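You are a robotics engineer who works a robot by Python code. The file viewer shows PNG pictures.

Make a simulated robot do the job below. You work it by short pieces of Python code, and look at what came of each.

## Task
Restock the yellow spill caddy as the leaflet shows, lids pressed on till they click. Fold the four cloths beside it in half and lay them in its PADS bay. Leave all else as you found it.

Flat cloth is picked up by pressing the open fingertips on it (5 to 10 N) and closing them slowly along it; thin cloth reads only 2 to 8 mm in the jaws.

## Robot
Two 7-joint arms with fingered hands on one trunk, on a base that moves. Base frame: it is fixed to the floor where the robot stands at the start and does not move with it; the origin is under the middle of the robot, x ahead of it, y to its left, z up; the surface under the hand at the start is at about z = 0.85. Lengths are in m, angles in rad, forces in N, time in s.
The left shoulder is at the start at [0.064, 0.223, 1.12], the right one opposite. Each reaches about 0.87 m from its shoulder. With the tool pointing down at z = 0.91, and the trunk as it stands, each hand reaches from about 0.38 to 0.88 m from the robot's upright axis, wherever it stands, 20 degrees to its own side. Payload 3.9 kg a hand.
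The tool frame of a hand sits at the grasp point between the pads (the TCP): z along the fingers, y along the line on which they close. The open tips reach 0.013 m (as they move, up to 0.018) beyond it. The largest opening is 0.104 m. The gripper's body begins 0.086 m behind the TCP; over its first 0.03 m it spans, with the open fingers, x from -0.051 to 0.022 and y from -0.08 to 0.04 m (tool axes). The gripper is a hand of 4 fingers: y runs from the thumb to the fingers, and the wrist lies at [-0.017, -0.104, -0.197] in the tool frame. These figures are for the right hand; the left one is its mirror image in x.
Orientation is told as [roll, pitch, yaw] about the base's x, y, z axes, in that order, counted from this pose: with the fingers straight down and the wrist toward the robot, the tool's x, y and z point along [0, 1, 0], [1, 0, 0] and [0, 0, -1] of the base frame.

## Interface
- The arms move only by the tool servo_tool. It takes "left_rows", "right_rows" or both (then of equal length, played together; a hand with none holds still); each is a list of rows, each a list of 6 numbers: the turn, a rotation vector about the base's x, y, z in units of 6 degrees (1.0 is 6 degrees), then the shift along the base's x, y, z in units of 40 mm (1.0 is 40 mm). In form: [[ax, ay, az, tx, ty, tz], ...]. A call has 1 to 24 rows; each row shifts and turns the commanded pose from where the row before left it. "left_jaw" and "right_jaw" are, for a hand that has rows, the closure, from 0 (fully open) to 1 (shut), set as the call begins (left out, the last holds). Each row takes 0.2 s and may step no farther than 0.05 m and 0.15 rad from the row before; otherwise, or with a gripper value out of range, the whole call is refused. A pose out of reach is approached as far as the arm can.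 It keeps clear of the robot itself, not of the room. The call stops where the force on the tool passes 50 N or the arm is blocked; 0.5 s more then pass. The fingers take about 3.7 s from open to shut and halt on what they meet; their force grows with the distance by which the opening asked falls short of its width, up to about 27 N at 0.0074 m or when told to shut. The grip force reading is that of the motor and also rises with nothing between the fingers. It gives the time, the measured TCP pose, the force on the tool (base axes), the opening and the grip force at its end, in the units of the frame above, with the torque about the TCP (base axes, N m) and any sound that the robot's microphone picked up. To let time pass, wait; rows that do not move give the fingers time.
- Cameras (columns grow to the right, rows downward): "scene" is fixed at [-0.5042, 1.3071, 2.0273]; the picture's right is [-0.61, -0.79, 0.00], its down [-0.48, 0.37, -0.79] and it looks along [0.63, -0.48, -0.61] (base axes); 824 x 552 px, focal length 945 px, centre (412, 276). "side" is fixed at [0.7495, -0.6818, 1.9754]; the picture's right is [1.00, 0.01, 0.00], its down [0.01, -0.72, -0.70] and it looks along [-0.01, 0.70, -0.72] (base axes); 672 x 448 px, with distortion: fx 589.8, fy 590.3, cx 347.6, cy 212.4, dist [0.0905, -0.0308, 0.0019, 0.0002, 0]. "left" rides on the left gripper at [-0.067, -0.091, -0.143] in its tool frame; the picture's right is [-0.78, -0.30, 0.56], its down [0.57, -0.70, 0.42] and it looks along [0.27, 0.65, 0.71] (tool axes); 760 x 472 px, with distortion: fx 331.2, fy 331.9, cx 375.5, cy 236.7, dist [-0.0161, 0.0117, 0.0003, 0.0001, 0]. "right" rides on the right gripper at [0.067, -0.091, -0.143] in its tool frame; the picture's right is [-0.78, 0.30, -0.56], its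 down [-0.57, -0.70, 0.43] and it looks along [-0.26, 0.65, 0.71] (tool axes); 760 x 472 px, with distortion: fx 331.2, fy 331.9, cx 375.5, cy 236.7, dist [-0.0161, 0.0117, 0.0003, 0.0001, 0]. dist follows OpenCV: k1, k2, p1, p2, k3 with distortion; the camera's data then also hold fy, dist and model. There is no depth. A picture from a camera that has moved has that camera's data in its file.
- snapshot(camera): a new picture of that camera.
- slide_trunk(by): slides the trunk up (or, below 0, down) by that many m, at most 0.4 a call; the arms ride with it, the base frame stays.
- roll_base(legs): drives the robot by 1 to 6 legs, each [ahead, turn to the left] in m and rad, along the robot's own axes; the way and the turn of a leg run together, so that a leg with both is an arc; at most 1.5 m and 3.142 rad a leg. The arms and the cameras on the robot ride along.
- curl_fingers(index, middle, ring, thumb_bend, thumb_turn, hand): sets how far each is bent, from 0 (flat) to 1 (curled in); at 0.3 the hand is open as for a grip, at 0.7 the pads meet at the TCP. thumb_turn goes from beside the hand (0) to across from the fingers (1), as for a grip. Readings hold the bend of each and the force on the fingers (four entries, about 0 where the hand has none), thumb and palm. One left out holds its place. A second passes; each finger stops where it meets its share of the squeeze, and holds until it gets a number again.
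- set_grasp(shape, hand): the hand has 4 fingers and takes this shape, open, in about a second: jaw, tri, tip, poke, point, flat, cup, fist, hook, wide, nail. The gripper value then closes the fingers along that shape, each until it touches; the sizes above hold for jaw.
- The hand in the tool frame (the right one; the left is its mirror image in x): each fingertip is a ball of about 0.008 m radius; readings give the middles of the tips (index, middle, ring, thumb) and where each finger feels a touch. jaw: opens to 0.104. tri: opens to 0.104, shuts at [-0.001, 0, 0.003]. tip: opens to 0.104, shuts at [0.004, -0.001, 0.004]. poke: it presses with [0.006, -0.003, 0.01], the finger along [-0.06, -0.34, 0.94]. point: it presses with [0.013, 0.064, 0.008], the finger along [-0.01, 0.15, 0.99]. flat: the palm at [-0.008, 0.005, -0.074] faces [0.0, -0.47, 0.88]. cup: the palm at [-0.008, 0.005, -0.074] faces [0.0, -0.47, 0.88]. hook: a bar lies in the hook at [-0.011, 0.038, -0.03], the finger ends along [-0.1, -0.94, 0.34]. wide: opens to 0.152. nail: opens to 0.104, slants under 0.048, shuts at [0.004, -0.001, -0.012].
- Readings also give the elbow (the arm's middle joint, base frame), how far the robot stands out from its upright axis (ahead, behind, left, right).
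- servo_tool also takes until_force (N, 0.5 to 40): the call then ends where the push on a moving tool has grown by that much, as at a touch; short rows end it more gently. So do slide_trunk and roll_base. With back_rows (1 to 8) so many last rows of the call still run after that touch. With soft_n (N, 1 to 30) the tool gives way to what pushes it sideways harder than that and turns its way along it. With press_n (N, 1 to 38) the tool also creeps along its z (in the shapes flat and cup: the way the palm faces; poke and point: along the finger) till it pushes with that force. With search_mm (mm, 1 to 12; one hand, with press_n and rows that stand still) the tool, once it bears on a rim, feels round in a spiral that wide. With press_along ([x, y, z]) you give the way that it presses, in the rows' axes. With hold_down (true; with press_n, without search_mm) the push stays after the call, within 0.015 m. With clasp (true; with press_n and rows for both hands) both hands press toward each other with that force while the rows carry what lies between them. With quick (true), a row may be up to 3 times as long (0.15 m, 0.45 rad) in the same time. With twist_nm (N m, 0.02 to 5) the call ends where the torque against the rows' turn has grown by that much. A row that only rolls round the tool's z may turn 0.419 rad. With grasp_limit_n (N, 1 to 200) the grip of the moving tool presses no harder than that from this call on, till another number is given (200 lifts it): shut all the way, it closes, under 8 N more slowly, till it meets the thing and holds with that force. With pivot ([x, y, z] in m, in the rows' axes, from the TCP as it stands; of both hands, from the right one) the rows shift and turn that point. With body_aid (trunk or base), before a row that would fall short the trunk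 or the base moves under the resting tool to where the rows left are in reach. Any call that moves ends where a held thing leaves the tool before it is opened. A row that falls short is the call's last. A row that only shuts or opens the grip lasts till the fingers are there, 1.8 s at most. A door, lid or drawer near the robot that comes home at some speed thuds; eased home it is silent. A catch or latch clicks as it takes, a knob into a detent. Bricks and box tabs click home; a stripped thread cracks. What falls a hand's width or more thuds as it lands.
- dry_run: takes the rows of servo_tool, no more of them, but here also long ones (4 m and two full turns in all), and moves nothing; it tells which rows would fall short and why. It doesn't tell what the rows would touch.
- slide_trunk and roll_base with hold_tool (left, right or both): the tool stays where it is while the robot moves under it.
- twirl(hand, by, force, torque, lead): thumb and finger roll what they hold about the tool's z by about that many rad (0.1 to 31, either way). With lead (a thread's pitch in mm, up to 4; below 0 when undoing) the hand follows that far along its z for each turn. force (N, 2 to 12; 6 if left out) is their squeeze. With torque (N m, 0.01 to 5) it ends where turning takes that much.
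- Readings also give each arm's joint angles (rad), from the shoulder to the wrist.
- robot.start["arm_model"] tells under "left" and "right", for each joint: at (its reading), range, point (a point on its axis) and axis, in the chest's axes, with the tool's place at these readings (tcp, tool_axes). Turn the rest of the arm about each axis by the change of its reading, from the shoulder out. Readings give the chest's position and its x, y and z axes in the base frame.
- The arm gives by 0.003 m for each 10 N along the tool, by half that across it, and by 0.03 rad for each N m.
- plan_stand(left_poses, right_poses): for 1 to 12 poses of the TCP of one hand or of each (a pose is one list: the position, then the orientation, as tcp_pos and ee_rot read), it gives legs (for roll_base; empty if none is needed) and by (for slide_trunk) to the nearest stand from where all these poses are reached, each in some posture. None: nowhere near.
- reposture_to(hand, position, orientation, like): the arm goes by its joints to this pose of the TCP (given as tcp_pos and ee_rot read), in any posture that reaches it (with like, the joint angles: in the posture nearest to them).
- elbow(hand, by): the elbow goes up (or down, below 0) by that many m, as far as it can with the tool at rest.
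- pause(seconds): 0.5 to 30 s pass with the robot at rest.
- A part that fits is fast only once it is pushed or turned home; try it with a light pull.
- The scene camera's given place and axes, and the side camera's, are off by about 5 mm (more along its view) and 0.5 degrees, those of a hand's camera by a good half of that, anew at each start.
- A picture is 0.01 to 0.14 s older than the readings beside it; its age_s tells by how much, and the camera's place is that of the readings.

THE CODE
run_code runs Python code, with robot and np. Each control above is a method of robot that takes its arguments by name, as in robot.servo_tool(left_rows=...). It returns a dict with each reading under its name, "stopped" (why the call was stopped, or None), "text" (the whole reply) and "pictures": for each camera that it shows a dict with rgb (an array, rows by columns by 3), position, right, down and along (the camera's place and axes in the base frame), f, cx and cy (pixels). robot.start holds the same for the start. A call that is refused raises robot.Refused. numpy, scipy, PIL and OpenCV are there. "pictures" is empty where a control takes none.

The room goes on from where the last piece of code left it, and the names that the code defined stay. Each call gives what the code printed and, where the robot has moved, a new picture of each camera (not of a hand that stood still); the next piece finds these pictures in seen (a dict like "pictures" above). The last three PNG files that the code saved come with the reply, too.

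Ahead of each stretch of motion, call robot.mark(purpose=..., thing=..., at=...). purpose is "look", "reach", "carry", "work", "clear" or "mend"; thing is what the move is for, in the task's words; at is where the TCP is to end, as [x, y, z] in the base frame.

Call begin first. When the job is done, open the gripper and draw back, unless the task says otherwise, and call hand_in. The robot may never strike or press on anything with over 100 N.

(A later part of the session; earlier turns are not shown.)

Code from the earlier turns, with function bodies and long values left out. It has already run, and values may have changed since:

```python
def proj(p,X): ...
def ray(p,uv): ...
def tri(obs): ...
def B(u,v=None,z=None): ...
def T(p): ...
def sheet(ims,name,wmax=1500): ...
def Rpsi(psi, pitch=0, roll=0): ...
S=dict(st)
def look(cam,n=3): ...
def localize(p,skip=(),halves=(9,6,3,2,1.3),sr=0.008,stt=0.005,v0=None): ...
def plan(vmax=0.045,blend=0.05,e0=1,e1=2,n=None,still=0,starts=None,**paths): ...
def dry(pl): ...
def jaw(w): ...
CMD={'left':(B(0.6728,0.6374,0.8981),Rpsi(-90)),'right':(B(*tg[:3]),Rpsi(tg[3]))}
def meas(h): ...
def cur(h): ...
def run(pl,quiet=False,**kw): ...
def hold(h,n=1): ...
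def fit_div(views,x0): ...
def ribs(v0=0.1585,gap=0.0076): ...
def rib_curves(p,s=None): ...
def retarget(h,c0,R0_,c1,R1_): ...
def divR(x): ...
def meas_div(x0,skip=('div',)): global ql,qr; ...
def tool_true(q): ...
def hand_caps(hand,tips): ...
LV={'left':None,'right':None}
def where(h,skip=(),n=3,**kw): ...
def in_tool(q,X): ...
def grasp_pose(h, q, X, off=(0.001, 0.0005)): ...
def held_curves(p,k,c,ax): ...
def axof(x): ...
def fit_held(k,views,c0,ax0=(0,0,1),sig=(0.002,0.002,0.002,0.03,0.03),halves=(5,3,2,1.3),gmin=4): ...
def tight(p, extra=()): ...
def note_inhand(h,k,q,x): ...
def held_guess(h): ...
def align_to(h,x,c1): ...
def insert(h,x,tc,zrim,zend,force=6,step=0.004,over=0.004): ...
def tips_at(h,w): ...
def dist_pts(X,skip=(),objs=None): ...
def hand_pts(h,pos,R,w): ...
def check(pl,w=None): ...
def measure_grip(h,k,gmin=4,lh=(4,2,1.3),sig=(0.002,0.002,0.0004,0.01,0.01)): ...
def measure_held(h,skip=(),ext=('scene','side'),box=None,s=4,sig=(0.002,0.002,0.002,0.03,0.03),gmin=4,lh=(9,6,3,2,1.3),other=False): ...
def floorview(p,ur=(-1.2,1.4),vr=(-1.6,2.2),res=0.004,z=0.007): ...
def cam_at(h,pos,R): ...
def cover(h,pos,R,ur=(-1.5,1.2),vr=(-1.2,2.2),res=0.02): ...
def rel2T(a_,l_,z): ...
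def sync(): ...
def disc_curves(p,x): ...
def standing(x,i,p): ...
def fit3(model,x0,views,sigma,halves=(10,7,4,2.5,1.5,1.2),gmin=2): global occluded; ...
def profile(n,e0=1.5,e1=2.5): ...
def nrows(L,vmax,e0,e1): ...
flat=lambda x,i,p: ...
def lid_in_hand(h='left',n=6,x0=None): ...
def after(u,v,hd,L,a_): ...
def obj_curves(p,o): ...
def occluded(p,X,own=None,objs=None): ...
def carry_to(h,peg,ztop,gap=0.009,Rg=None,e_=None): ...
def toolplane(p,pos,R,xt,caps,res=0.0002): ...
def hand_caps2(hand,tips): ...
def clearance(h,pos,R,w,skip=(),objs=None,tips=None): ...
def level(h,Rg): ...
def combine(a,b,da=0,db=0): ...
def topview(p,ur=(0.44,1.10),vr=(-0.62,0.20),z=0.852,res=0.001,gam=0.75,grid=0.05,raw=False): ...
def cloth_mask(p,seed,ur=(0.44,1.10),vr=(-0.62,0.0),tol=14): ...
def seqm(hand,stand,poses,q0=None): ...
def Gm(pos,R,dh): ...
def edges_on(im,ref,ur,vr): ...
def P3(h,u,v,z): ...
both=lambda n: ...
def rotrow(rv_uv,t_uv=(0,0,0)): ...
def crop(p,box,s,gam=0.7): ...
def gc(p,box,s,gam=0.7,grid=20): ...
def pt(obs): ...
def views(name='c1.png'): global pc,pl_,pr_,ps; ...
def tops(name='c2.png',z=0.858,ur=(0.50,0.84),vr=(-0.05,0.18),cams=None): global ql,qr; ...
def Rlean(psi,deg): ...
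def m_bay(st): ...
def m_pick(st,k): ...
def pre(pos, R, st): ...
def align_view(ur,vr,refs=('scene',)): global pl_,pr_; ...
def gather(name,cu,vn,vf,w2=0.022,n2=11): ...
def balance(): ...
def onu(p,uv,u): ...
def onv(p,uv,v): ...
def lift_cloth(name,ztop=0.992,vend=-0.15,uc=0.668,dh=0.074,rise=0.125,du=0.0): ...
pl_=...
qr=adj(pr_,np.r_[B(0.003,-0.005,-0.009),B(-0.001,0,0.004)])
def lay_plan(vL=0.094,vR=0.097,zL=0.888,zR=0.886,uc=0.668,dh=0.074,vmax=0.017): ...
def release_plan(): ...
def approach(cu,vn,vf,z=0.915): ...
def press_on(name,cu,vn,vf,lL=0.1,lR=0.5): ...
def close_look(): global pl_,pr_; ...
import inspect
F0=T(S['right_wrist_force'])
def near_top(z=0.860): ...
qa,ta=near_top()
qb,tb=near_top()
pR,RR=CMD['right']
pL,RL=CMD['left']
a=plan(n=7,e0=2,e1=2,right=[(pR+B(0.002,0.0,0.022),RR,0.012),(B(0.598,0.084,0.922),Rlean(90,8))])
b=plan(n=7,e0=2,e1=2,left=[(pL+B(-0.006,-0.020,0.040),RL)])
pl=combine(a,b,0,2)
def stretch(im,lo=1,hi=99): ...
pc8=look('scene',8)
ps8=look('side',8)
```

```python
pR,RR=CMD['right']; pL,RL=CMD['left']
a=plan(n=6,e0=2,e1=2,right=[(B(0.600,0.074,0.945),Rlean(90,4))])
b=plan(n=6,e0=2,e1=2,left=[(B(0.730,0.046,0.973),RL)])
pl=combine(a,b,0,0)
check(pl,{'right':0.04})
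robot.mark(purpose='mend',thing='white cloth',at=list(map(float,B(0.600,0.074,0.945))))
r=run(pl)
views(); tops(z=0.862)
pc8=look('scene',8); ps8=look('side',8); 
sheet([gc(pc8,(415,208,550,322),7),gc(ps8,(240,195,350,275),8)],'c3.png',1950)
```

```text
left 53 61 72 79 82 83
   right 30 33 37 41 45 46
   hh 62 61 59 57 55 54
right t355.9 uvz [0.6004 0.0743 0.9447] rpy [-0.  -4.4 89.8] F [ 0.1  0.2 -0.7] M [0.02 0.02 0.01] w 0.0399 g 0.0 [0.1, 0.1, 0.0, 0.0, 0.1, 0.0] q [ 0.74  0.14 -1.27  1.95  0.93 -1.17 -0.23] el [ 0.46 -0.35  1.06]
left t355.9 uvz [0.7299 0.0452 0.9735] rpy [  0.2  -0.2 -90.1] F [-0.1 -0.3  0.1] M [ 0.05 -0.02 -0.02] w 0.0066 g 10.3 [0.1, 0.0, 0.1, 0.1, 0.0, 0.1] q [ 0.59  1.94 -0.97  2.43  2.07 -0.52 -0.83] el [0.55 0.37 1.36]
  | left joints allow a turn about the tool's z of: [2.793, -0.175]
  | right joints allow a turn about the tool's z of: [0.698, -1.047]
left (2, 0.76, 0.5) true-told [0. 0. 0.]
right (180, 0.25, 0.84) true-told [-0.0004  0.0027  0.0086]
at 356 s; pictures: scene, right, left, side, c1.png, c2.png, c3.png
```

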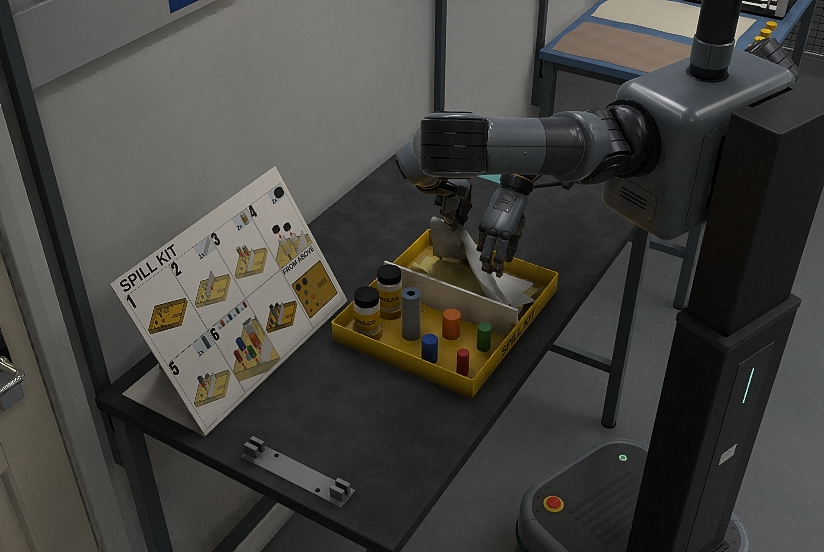

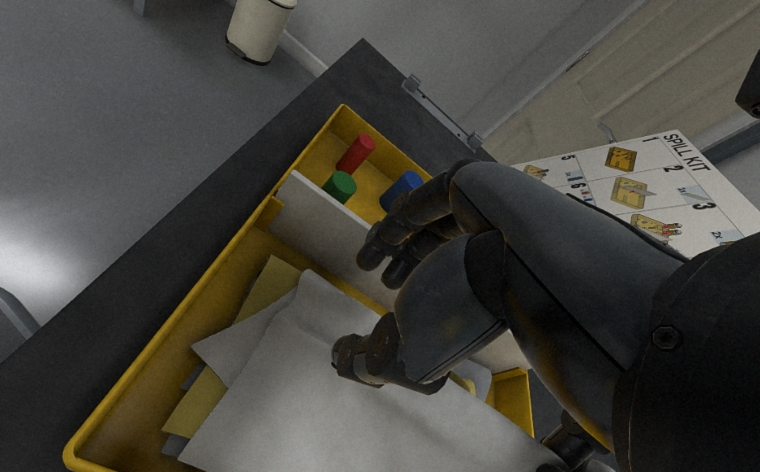

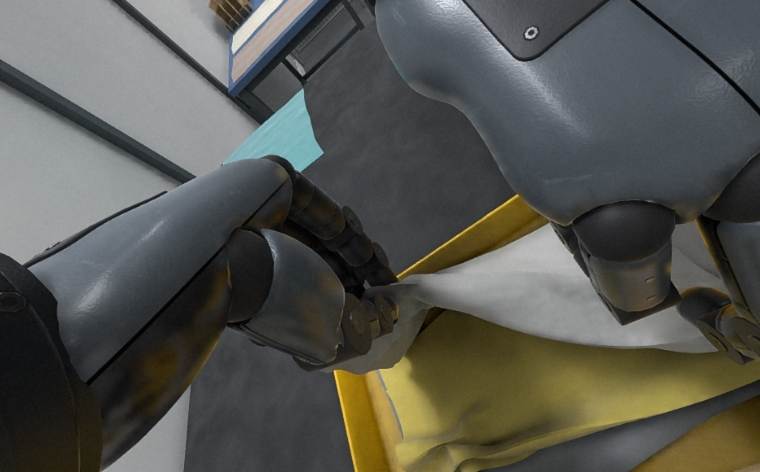

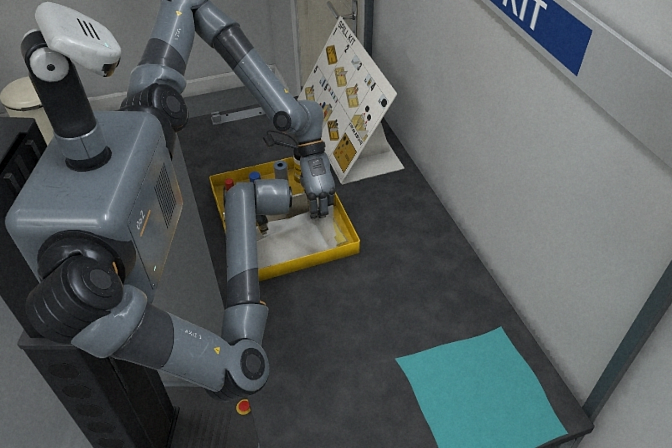

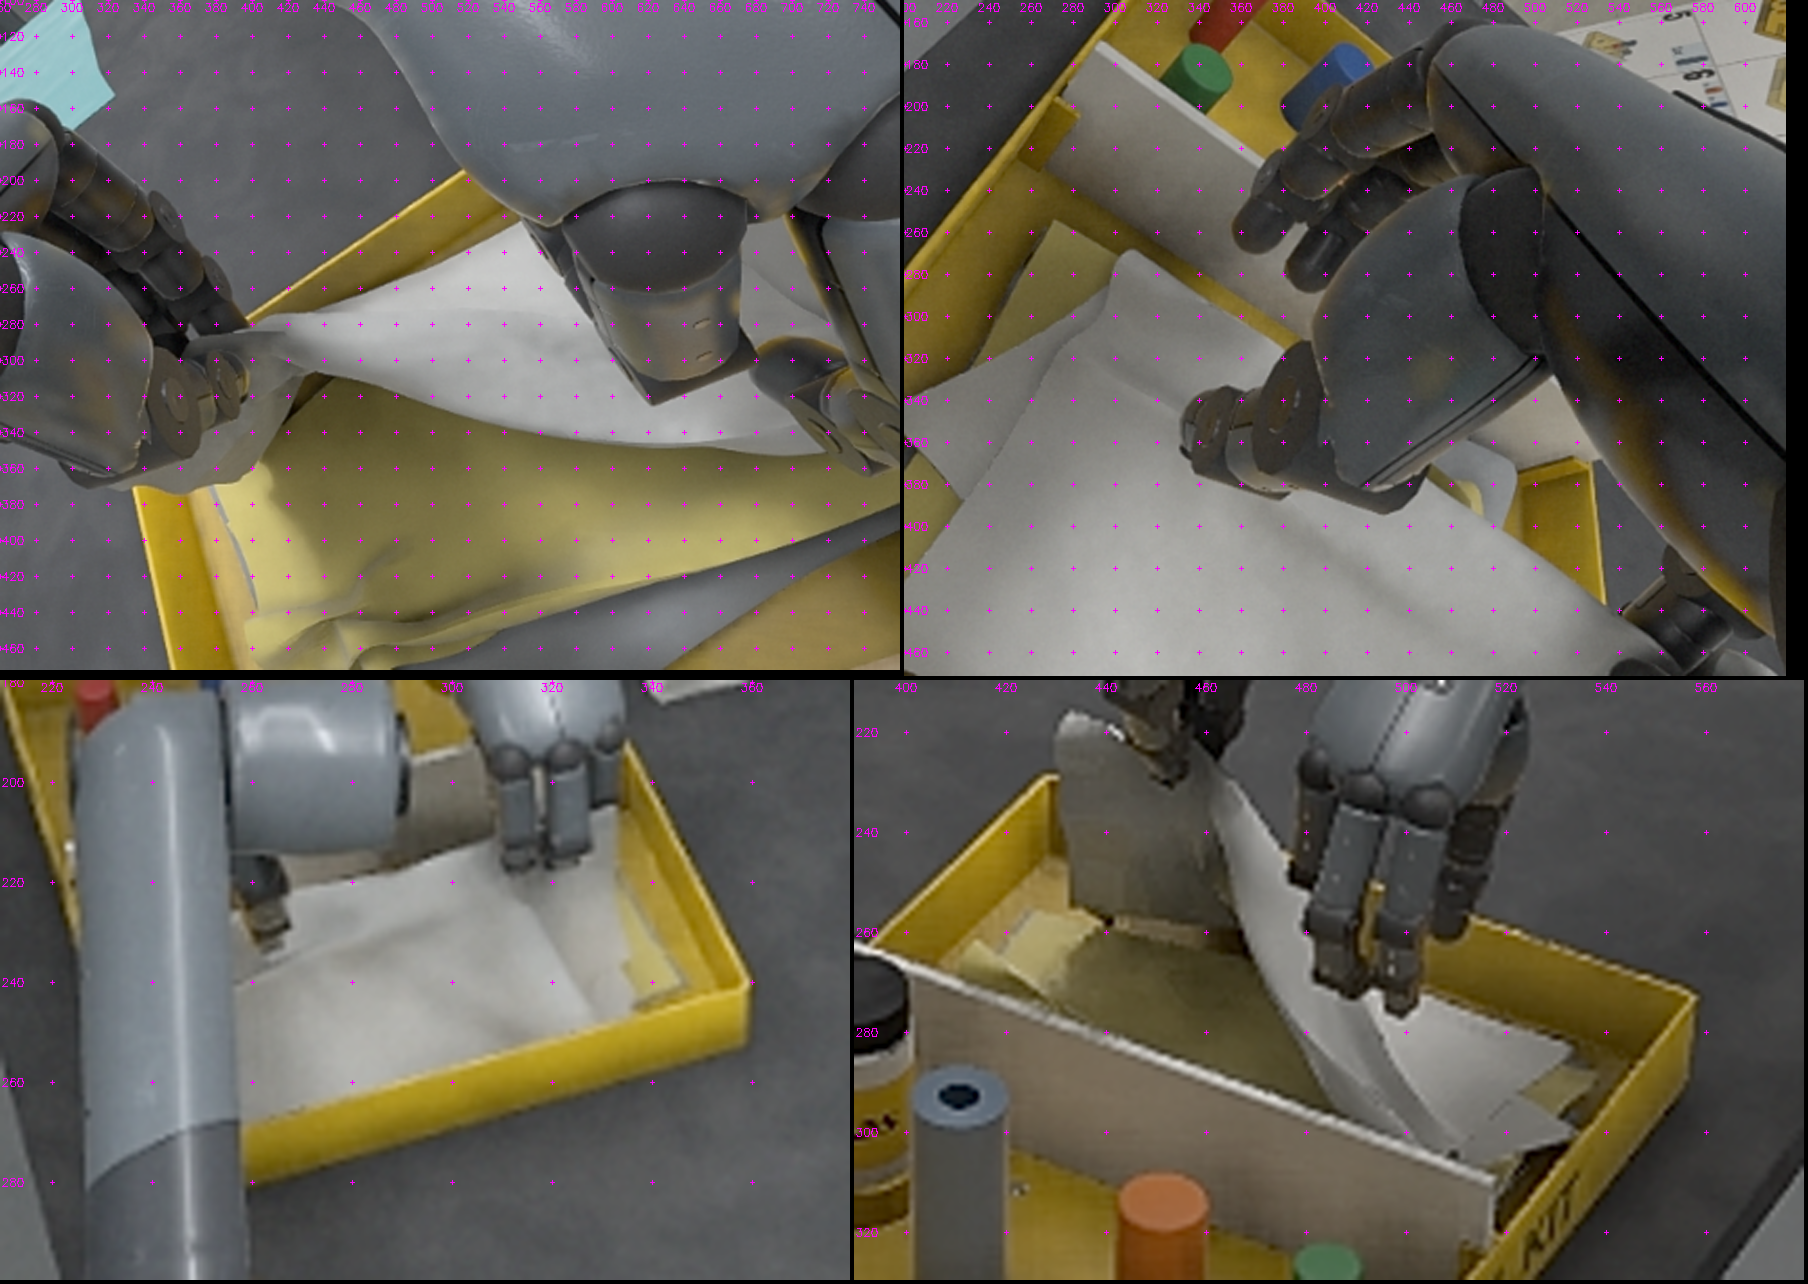

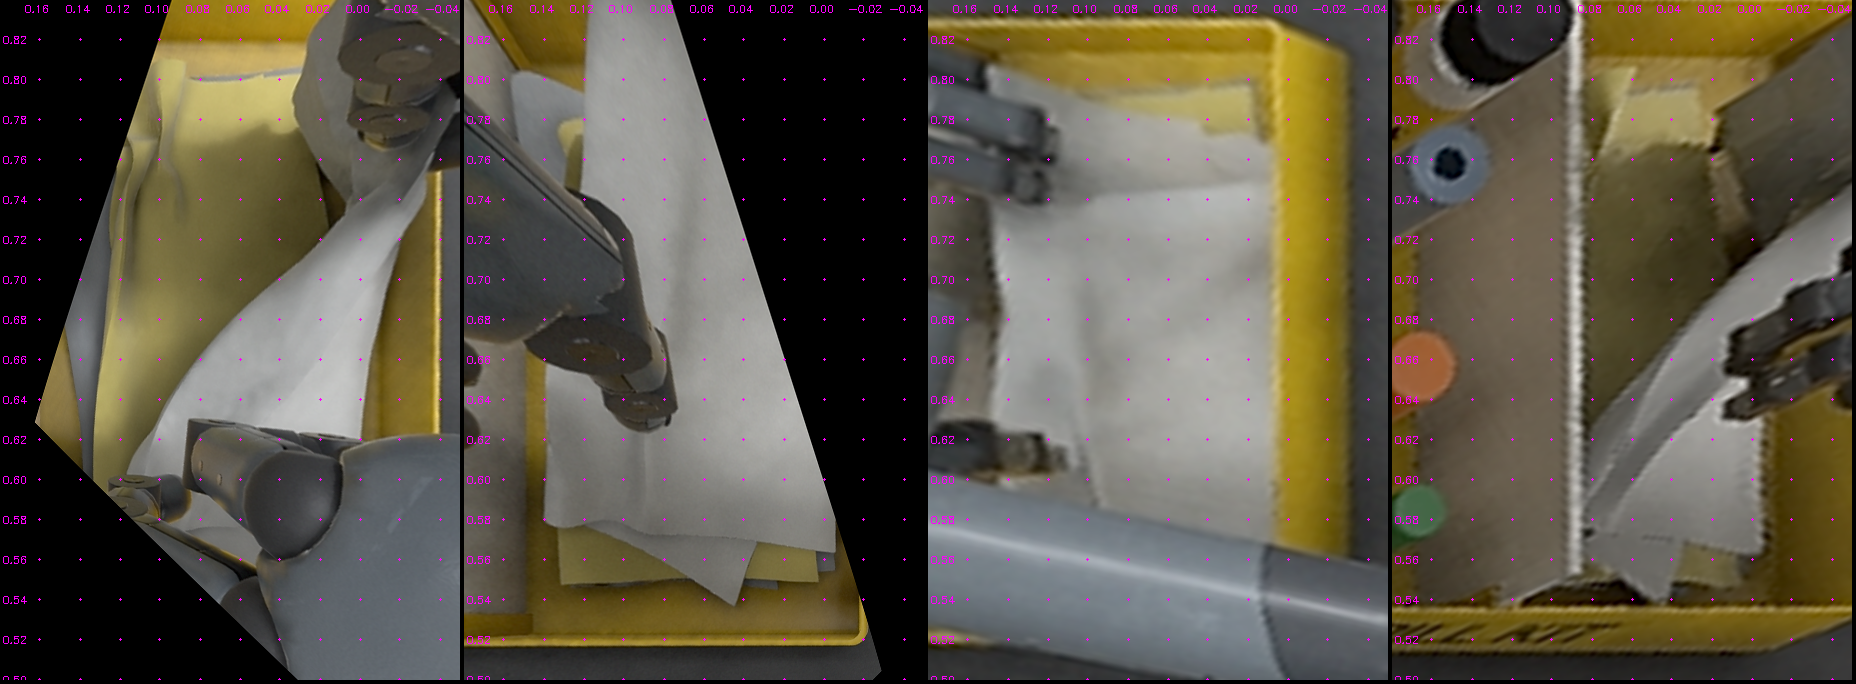

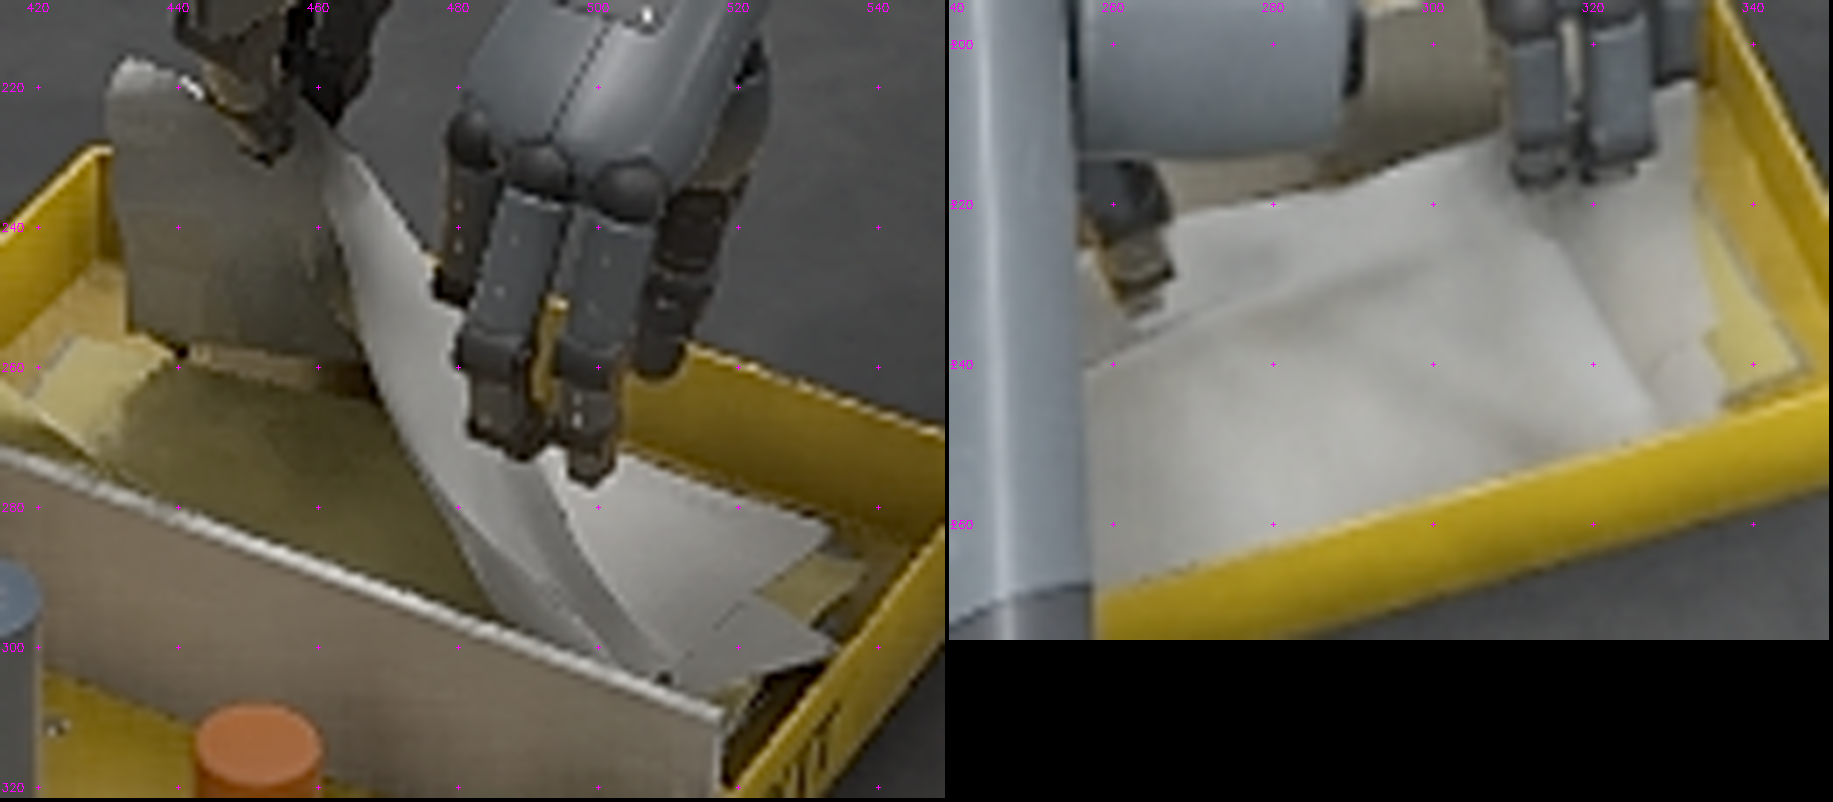

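```python
def dense(pl,n=200):
    pl=np.array(pl,float); s=np.r_[0,np.cumsum(np.linalg.norm(np.diff(pl,axis=0),axis=1))]; t=np.linspace(0,s[-1],n)
    return np.c_[np.interp(t,s,pl[:,0]),np.interp(t,s,pl[:,1])]
def curve(p1,l1,p2,l2,n=8):
    a=dense(l1,n); b=dense(l2,300); o1=np.array(p1['position']); o2=np.array(p2['position'])
    D2=np.array([ray(p2,x) for x in b]); D2/=np.linalg.norm(D2,axis=1)[:,None]
    for x in a:
        d=ray(p1,x); d=d/np.linalg.norm(d); N=np.cross(d,D2); dist=np.abs(N@(o2-o1))/np.linalg.norm(N,axis=1); j=dist.argmin()
        X,res=tri([(p1,x),(p2,b[j])]); print('  ',np.round(x),np.round(b[j]),T(X),round(dist[j]*1000,1))
print('ridge scene-side'); curve(pc8,[(466,230),(475,244),(492,274),(498,286),(503,295),(510,303)],ps8,[(250,243),(256,240.5),(268,235),(285,229),(300,224),(308,217)])
print('ridge scene-right'); curve(pc8,[(466,230),(475,244),(492,274),(498,286),(503,295),(510,303)],qr,[(272,312),(300,332),(330,350),(380,392),(440,432),(520,465)])
print('crease scene-right'); curve(pc8,[(462,236),(466,255),(472,270),(480,283),(492,294),(503,303)],qr,[(306,269),(375,310),(455,372),(500,405),(540,440)])
print('crease scene-left'); curve(pc8,[(462,236),(466,255),(472,270),(480,283),(487,293)],pl_,[(430,303),(470,312),(520,330),(570,341),(620,347),(700,352),(715,350)])
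print('tips',[T(meas('right')[0]+meas('right')[1]@np.array(x)) for x in S['right_fingertips']])
```

```text
ridge scene-side
   [466. 230.] [306. 219.] [0.7023 0.0317 0.963 ] 0.1
   [473. 240.] [299. 224.] [0.6849 0.035  0.9464] 0.1
   [479. 251.] [290. 227.] [0.6652 0.0444 0.9339] 0.2
   [485. 261.] [282. 230.] [0.6461 0.0539 0.9212] 0.1
   [491. 272.] [274. 233.] [0.6273 0.0632 0.9084] 0.1
   [496. 283.] [266. 236.] [0.6094 0.0726 0.8949] 0.2
   [502. 294.] [259. 239.] [0.5915 0.0808 0.8809] 0.1
   [510. 303.] [251. 243.] [0.5711 0.0863 0.8698] 0.1
ridge scene-right
   [466. 230.] [520. 465.] [0.7017 0.033  0.964 ] 0.1
   [473. 240.] [472. 445.] [0.684  0.037  0.9481] 0.2
   [479. 251.] [429. 424.] [0.6664 0.0424 0.9324] 0.2
   [485. 261.] [391. 399.] [0.6477 0.0508 0.9186] 0.1
   [491. 272.] [358. 374.] [0.6284 0.0606 0.9061] 0.2
   [496. 283.] [329. 350.] [0.61   0.0711 0.8936] 0.1
   [502. 294.] [302. 333.] [0.5924 0.0787 0.8791] 0.1
   [510. 303.] [274. 314.] [0.5714 0.0858 0.8694] 0.1
crease scene-right
   [462. 236.] [513. 416.] [0.6984 0.0553 0.964 ] 0.1
   [464. 247.] [476. 388.] [0.6852 0.0684 0.9494] 0.1
   [467. 259.] [444. 364.] [0.6713 0.0806 0.9353] 0.0
   [472. 269.] [415. 341.] [0.6549 0.0922 0.9228] 0.0
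   [478. 279.] [388. 320.] [0.6359 0.1022 0.9126] 0.1
   [485. 288.] [360. 301.] [0.6153 0.1089 0.9043] 0.0
   [494. 296.] [333. 285.] [0.5938 0.1132 0.897 ] 0.0
   [503. 303.] [306. 269.] [0.5724 0.1169 0.8906] 0.2
crease scene-left
   [462. 236.] [489. 319.] [0.6809 0.089  0.9905] 0.0
   [464. 245.] [528. 332.] [0.6725 0.0957 0.977 ] 0.0
   [466. 254.] [549. 336.] [0.6676 0.0959 0.9581] 0.0
   [469. 262.] [586. 343.] [0.6569 0.1022 0.946 ] 0.0
   [472. 270.] [620. 347.] [0.6463 0.107  0.9332] 0.1
   [477. 278.] [668. 350.] [0.6315 0.1147 0.9256] 0.0
   [482. 286.] [712. 350.] [0.6176 0.1202 0.9165] 0.0
   [487. 293.] [715. 350.] [0.6121 0.1189 0.8981] 5.8
tips [array([0.5912, 0.1019, 0.9425]), array([0.6115, 0.1022, 0.943 ]), array([0.6303, 0.0631, 0.9982]), array([0.6008, 0.0449, 0.9392])]
at 356 s; pictures: none, as the robot has not moved
```

```python
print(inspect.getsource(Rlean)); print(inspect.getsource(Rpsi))
import inspect
print([n for n in ('proj','project','topix','draw') if n in globals()])
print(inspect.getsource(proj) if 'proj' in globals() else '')
ex=np.array([0.76,-0.33,0.55]); ex/=np.linalg.norm(ex); ey=np.array([0.33,0.76,0]); ey/=np.linalg.norm(ey); en=np.cross(ex,ey)
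print(ex,ey,en)
def Rfrom(ey,en):
    y=B(*ey); z=-B(*en); y=y-z*(y@z); y/=np.linalg.norm(y); return np.c_[np.cross(y,z),y,z]
print(np.round(Rfrom((0,1,0),(0,0,1))-Rpsi(90),3))
p,R=meas('right'); tips=[p+R@np.array(x) for x in S['right_fingertips']]
import cv2
def over(pic,box,s,pts,cols):
    im=np.array(gc(pic,box,s)).copy()
    for X,c in zip(pts,cols):
        uv=np.array(proj(pic,X)).ravel(); d=np.linalg.norm(X-pic['position']); rr=pic['f']*0.008/d*s
        cv2.circle(im,(int((uv[0]-box[0]+0.5)*s),int((uv[1]-box[1]+0.5)*s)),int(rr),c,1)
    return im
pts=[tips[i] for i in (0,1,3)]+[tips[i]+B(0,0.003,0.007) for i in (0,1,3)]
cols=[(255,0,0)]*3+[(0,255,0)]*3
sheet([over(pc8,(470,240,530,290),14,pts,cols),over(ps8,(245,205,290,245),16,pts,cols)],'c1.png',1900)
```

```text
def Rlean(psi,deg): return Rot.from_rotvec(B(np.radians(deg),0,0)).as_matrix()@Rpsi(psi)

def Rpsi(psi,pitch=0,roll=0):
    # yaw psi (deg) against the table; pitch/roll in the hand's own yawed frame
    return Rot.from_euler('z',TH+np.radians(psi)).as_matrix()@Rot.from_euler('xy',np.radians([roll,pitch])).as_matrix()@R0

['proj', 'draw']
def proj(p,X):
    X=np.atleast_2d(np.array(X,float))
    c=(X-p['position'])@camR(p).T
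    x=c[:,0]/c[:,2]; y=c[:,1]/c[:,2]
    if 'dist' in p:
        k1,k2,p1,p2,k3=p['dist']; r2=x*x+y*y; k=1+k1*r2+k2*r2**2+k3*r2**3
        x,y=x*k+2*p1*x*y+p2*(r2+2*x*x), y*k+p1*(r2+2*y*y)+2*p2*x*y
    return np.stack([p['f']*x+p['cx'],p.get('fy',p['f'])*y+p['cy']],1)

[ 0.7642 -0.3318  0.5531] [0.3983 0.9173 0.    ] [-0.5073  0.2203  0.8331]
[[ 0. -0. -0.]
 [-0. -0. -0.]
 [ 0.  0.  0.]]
at 356 s; pictures: c1.png
```

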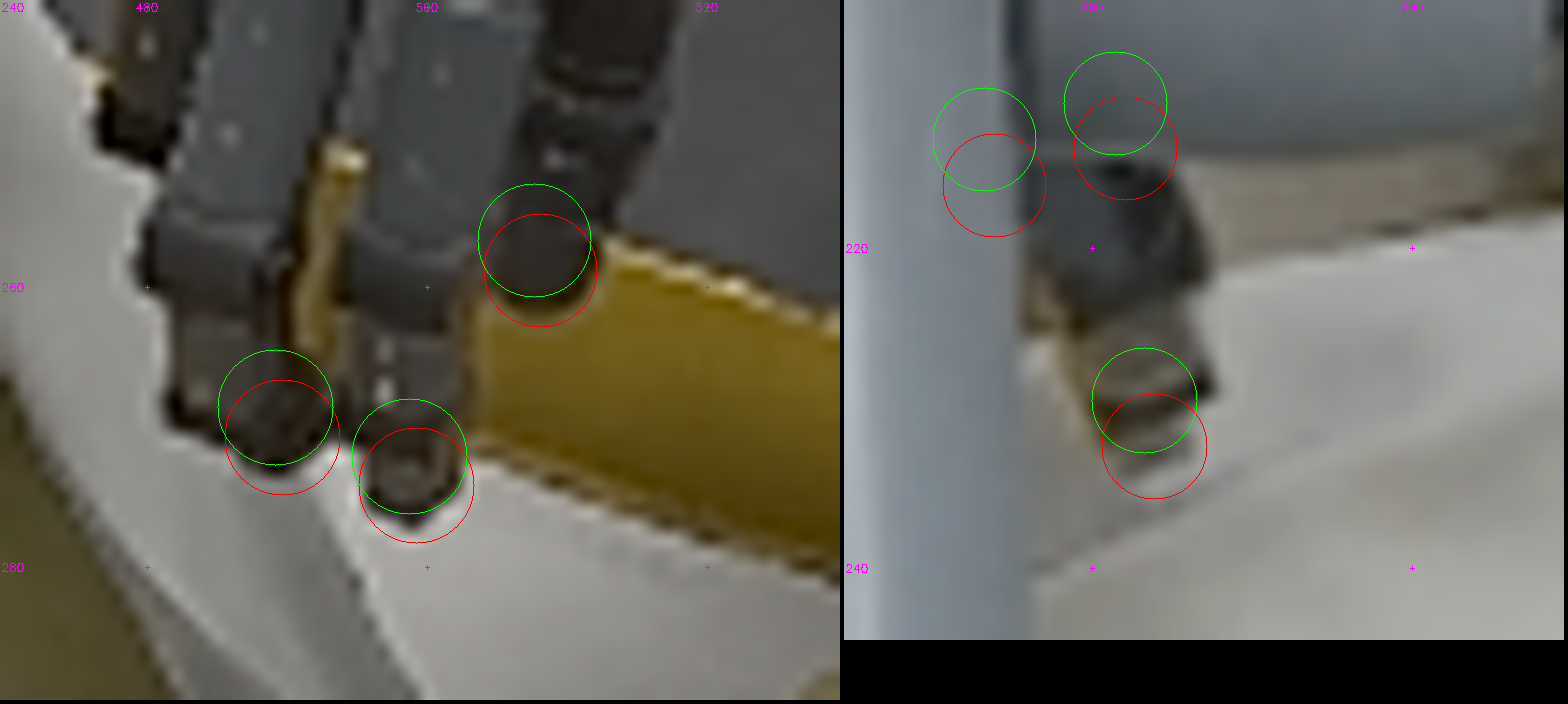

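```python
OFFR=np.array([0,0.002,0.004])
Bp=np.array([0.622,0.064,0.902])
en2=np.array([-0.45,0.15,0.88]); en2/=np.linalg.norm(en2)
ey2=np.array([0.36,0.93,0.0]); ey2=ey2-en2*(ey2@en2); ey2/=np.linalg.norm(ey2); print(ey2,en2)
Rg=Rfrom(ey2,en2)
W=0.054
c=Bp+0.0165*ey2-0.0035*en2-OFFR   # tips' middles lie 3 mm beyond the TCP
print('tcp told',c)
g=(B(*c),Rg); g0=(B(*(c+0.028*en2)),Rg)
pl=plan(vmax=0.012,e0=2,e1=2,n=9,right=[(g0[0],Rg,0.012),g])
check(pl,{'right':W}); r=dry(pl)
for nm,x in (('index',(0.009,0.035,0.003)),('middle',(-0.011,0.035,0.004)),('thumb',(0,-0.035,0.003))):
    print(nm,T(g[0]+Rg@np.array(x))+OFFR)
```

```text
[0.3509 0.9362 0.0199] [-0.4501  0.15    0.8803]
tcp told [0.6294 0.0769 0.8952]
Traceback (most recent call last):
  File "code163", line 10, in <module>
    pl=plan(vmax=0.012,e0=2,e1=2,n=9,right=[(g0[0],Rg,0.012),g])
  File "code17", line 31, in plan
    sp={h:starts.get(h) or cur(h) for h in paths}; cv={h:curve(sp[h],w,blend) for h,w in paths.items()}
                                                         ~~~~~^^^^^^^^^^^^^^^
TypeError: curve() missing 1 required positional argument: 'l2'
at 356 s; pictures: none, as the robot has not moved
```

```python
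import linecache, ast
defs={}
for k in range(1,165):
    src=''.join(linecache.getlines('code%d'%k))
    if not src: continue
    try: tree=ast.parse(src)
    except Exception: continue
    for nd in tree.body:
        if isinstance(nd,ast.FunctionDef): defs.setdefault(nd.name,[]).append((k,ast.get_source_segment(src,nd)))
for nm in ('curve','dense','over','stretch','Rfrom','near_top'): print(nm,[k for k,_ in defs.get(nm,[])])
bad=[nm for nm in defs if not callable(globals().get(nm))]; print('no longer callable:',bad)
src=[s for k,s in defs['curve'] if k<150][-1]; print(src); exec(src,globals())
# globals that helpers use and that I may have overwritten
used=set()
for nm in ('plan','run','check','clearance','hand_pts','dist_pts','localize','topview','tops','views','approach','press_on','balance','lift_cloth','lay_plan','release_plan','align_view','m_pick','m_bay','seqm','pre','fit_held','basepose','legs_to','jaw','P3','tri','ray','look'):
    f=globals().get(nm)
    if f: used|={n for n in f.__code__.co_names if n in globals()}
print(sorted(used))
```

```text
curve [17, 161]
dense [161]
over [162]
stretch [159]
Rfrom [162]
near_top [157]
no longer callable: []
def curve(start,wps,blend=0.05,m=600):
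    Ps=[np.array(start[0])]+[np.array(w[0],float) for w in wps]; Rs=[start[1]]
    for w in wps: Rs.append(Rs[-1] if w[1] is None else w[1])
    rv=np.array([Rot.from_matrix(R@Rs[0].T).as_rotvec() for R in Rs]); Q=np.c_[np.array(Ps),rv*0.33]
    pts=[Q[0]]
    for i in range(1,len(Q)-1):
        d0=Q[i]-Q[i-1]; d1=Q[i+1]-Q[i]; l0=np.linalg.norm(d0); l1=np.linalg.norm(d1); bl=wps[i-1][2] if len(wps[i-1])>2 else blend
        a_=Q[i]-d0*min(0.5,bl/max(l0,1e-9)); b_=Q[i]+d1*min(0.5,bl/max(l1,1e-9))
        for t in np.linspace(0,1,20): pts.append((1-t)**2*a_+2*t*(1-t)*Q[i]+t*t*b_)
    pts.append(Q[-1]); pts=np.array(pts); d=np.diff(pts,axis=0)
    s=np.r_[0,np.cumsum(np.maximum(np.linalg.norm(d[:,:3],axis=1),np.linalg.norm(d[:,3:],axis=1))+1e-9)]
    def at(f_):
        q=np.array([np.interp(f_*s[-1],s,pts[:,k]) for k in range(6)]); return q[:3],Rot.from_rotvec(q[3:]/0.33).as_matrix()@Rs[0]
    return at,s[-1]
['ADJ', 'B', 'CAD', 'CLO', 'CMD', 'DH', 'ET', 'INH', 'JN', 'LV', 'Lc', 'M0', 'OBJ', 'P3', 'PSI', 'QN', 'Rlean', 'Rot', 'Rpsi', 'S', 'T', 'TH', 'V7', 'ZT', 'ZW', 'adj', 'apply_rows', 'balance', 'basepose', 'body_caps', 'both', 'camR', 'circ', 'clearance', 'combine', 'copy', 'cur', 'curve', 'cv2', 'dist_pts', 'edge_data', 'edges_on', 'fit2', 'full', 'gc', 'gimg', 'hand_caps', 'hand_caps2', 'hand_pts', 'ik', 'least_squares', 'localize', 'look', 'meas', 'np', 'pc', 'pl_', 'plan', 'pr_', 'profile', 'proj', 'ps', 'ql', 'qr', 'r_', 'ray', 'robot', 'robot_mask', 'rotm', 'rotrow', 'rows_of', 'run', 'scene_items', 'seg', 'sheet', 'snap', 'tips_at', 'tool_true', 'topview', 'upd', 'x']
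at 356 s; pictures: none, as the robot has not moved
```

```python
pl=plan(vmax=0.012,e0=2,e1=2,n=9,right=[(g0[0],Rg,0.012),g])
check(pl,{'right':W}); r=dry(pl)
for nm,xx in (('index',(0.009,0.035,0.003)),('middle',(-0.011,0.035,0.004)),('thumb',(0,-0.035,0.003))):
    print(nm,T(g[0]+Rg@np.array(xx))+OFFR)
```

```text
right 40 38 34 30 26 23 21 16:div 18:div
   hh 57 59 61 64 68 71 75 73 71
DRY {'right_rows': 9} every row is in reach
right fingertips at the last pose, as now bent (base frame): [[0.555, 0.323, 0.888], [0.573, 0.322, 0.897], [0.563, 0.286, 0.956], [0.563, 0.266, 0.891]]
index [0.6356 0.1141 0.893 ]
middle [0.6525 0.1076 0.9016]
thumb [0.6184 0.0457 0.8959]
at 356 s; pictures: scene, side
```

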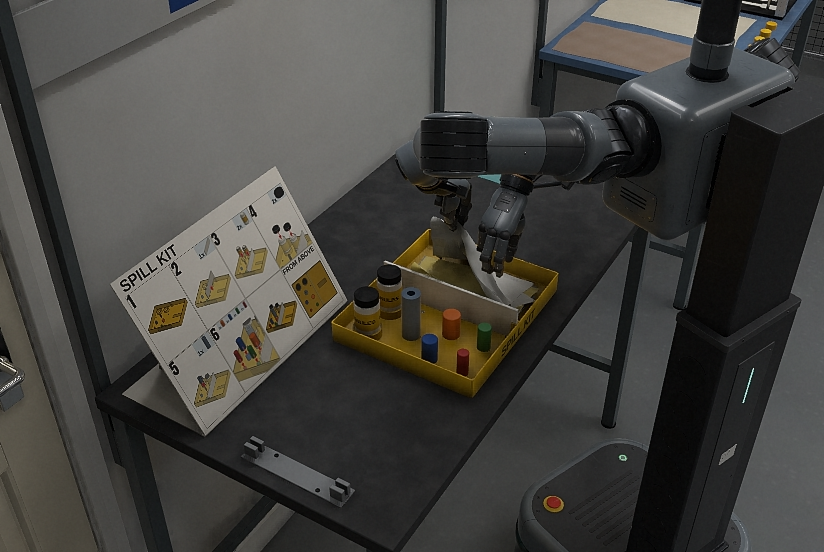

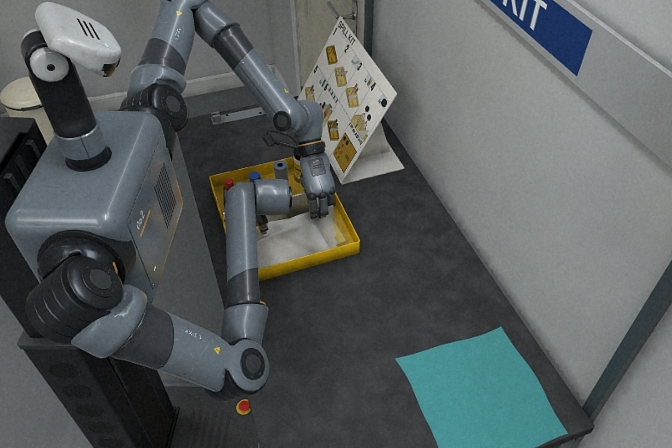

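```python
W=0.058
c=Bp+0.0185*ey2-0.0035*en2-OFFR
g=(B(*c),Rg); g0=(B(*(c+0.028*en2)),Rg)
pl=plan(vmax=0.012,e0=2,e1=2,n=9,right=[(g0[0],Rg,0.012),g])
robot.mark(purpose='mend',thing='white cloth',at=list(map(float,g[0])))
r=run(pl,right_jaw=jaw(W))
views()
pc8=look('scene',8); ps8=look('side',8); 
sheet([gc(pc8,(415,208,550,322),7),gc(ps8,(240,195,350,275),8)],'c3.png',1950)
```

```text
right t358.7 uvz [0.6302 0.0787 0.894 ] rpy [-28.2  -1.1  69.5] F [-0.3  0.1 -0.3] M [-0.01 -0.05 -0.02] w 0.0561 g 0.0 [0.1, 0.1, 0.0, 0.1, 0.1, 0.0] q [ 0.85  0.09 -1.7   1.85  0.03 -1.12  0.46] el [ 0.48 -0.34  1.07]
  | right joints allow a turn about the tool's z of: [0.873, -1.396]
at 359 s; pictures: scene, right, side, c1.png, c3.png
```

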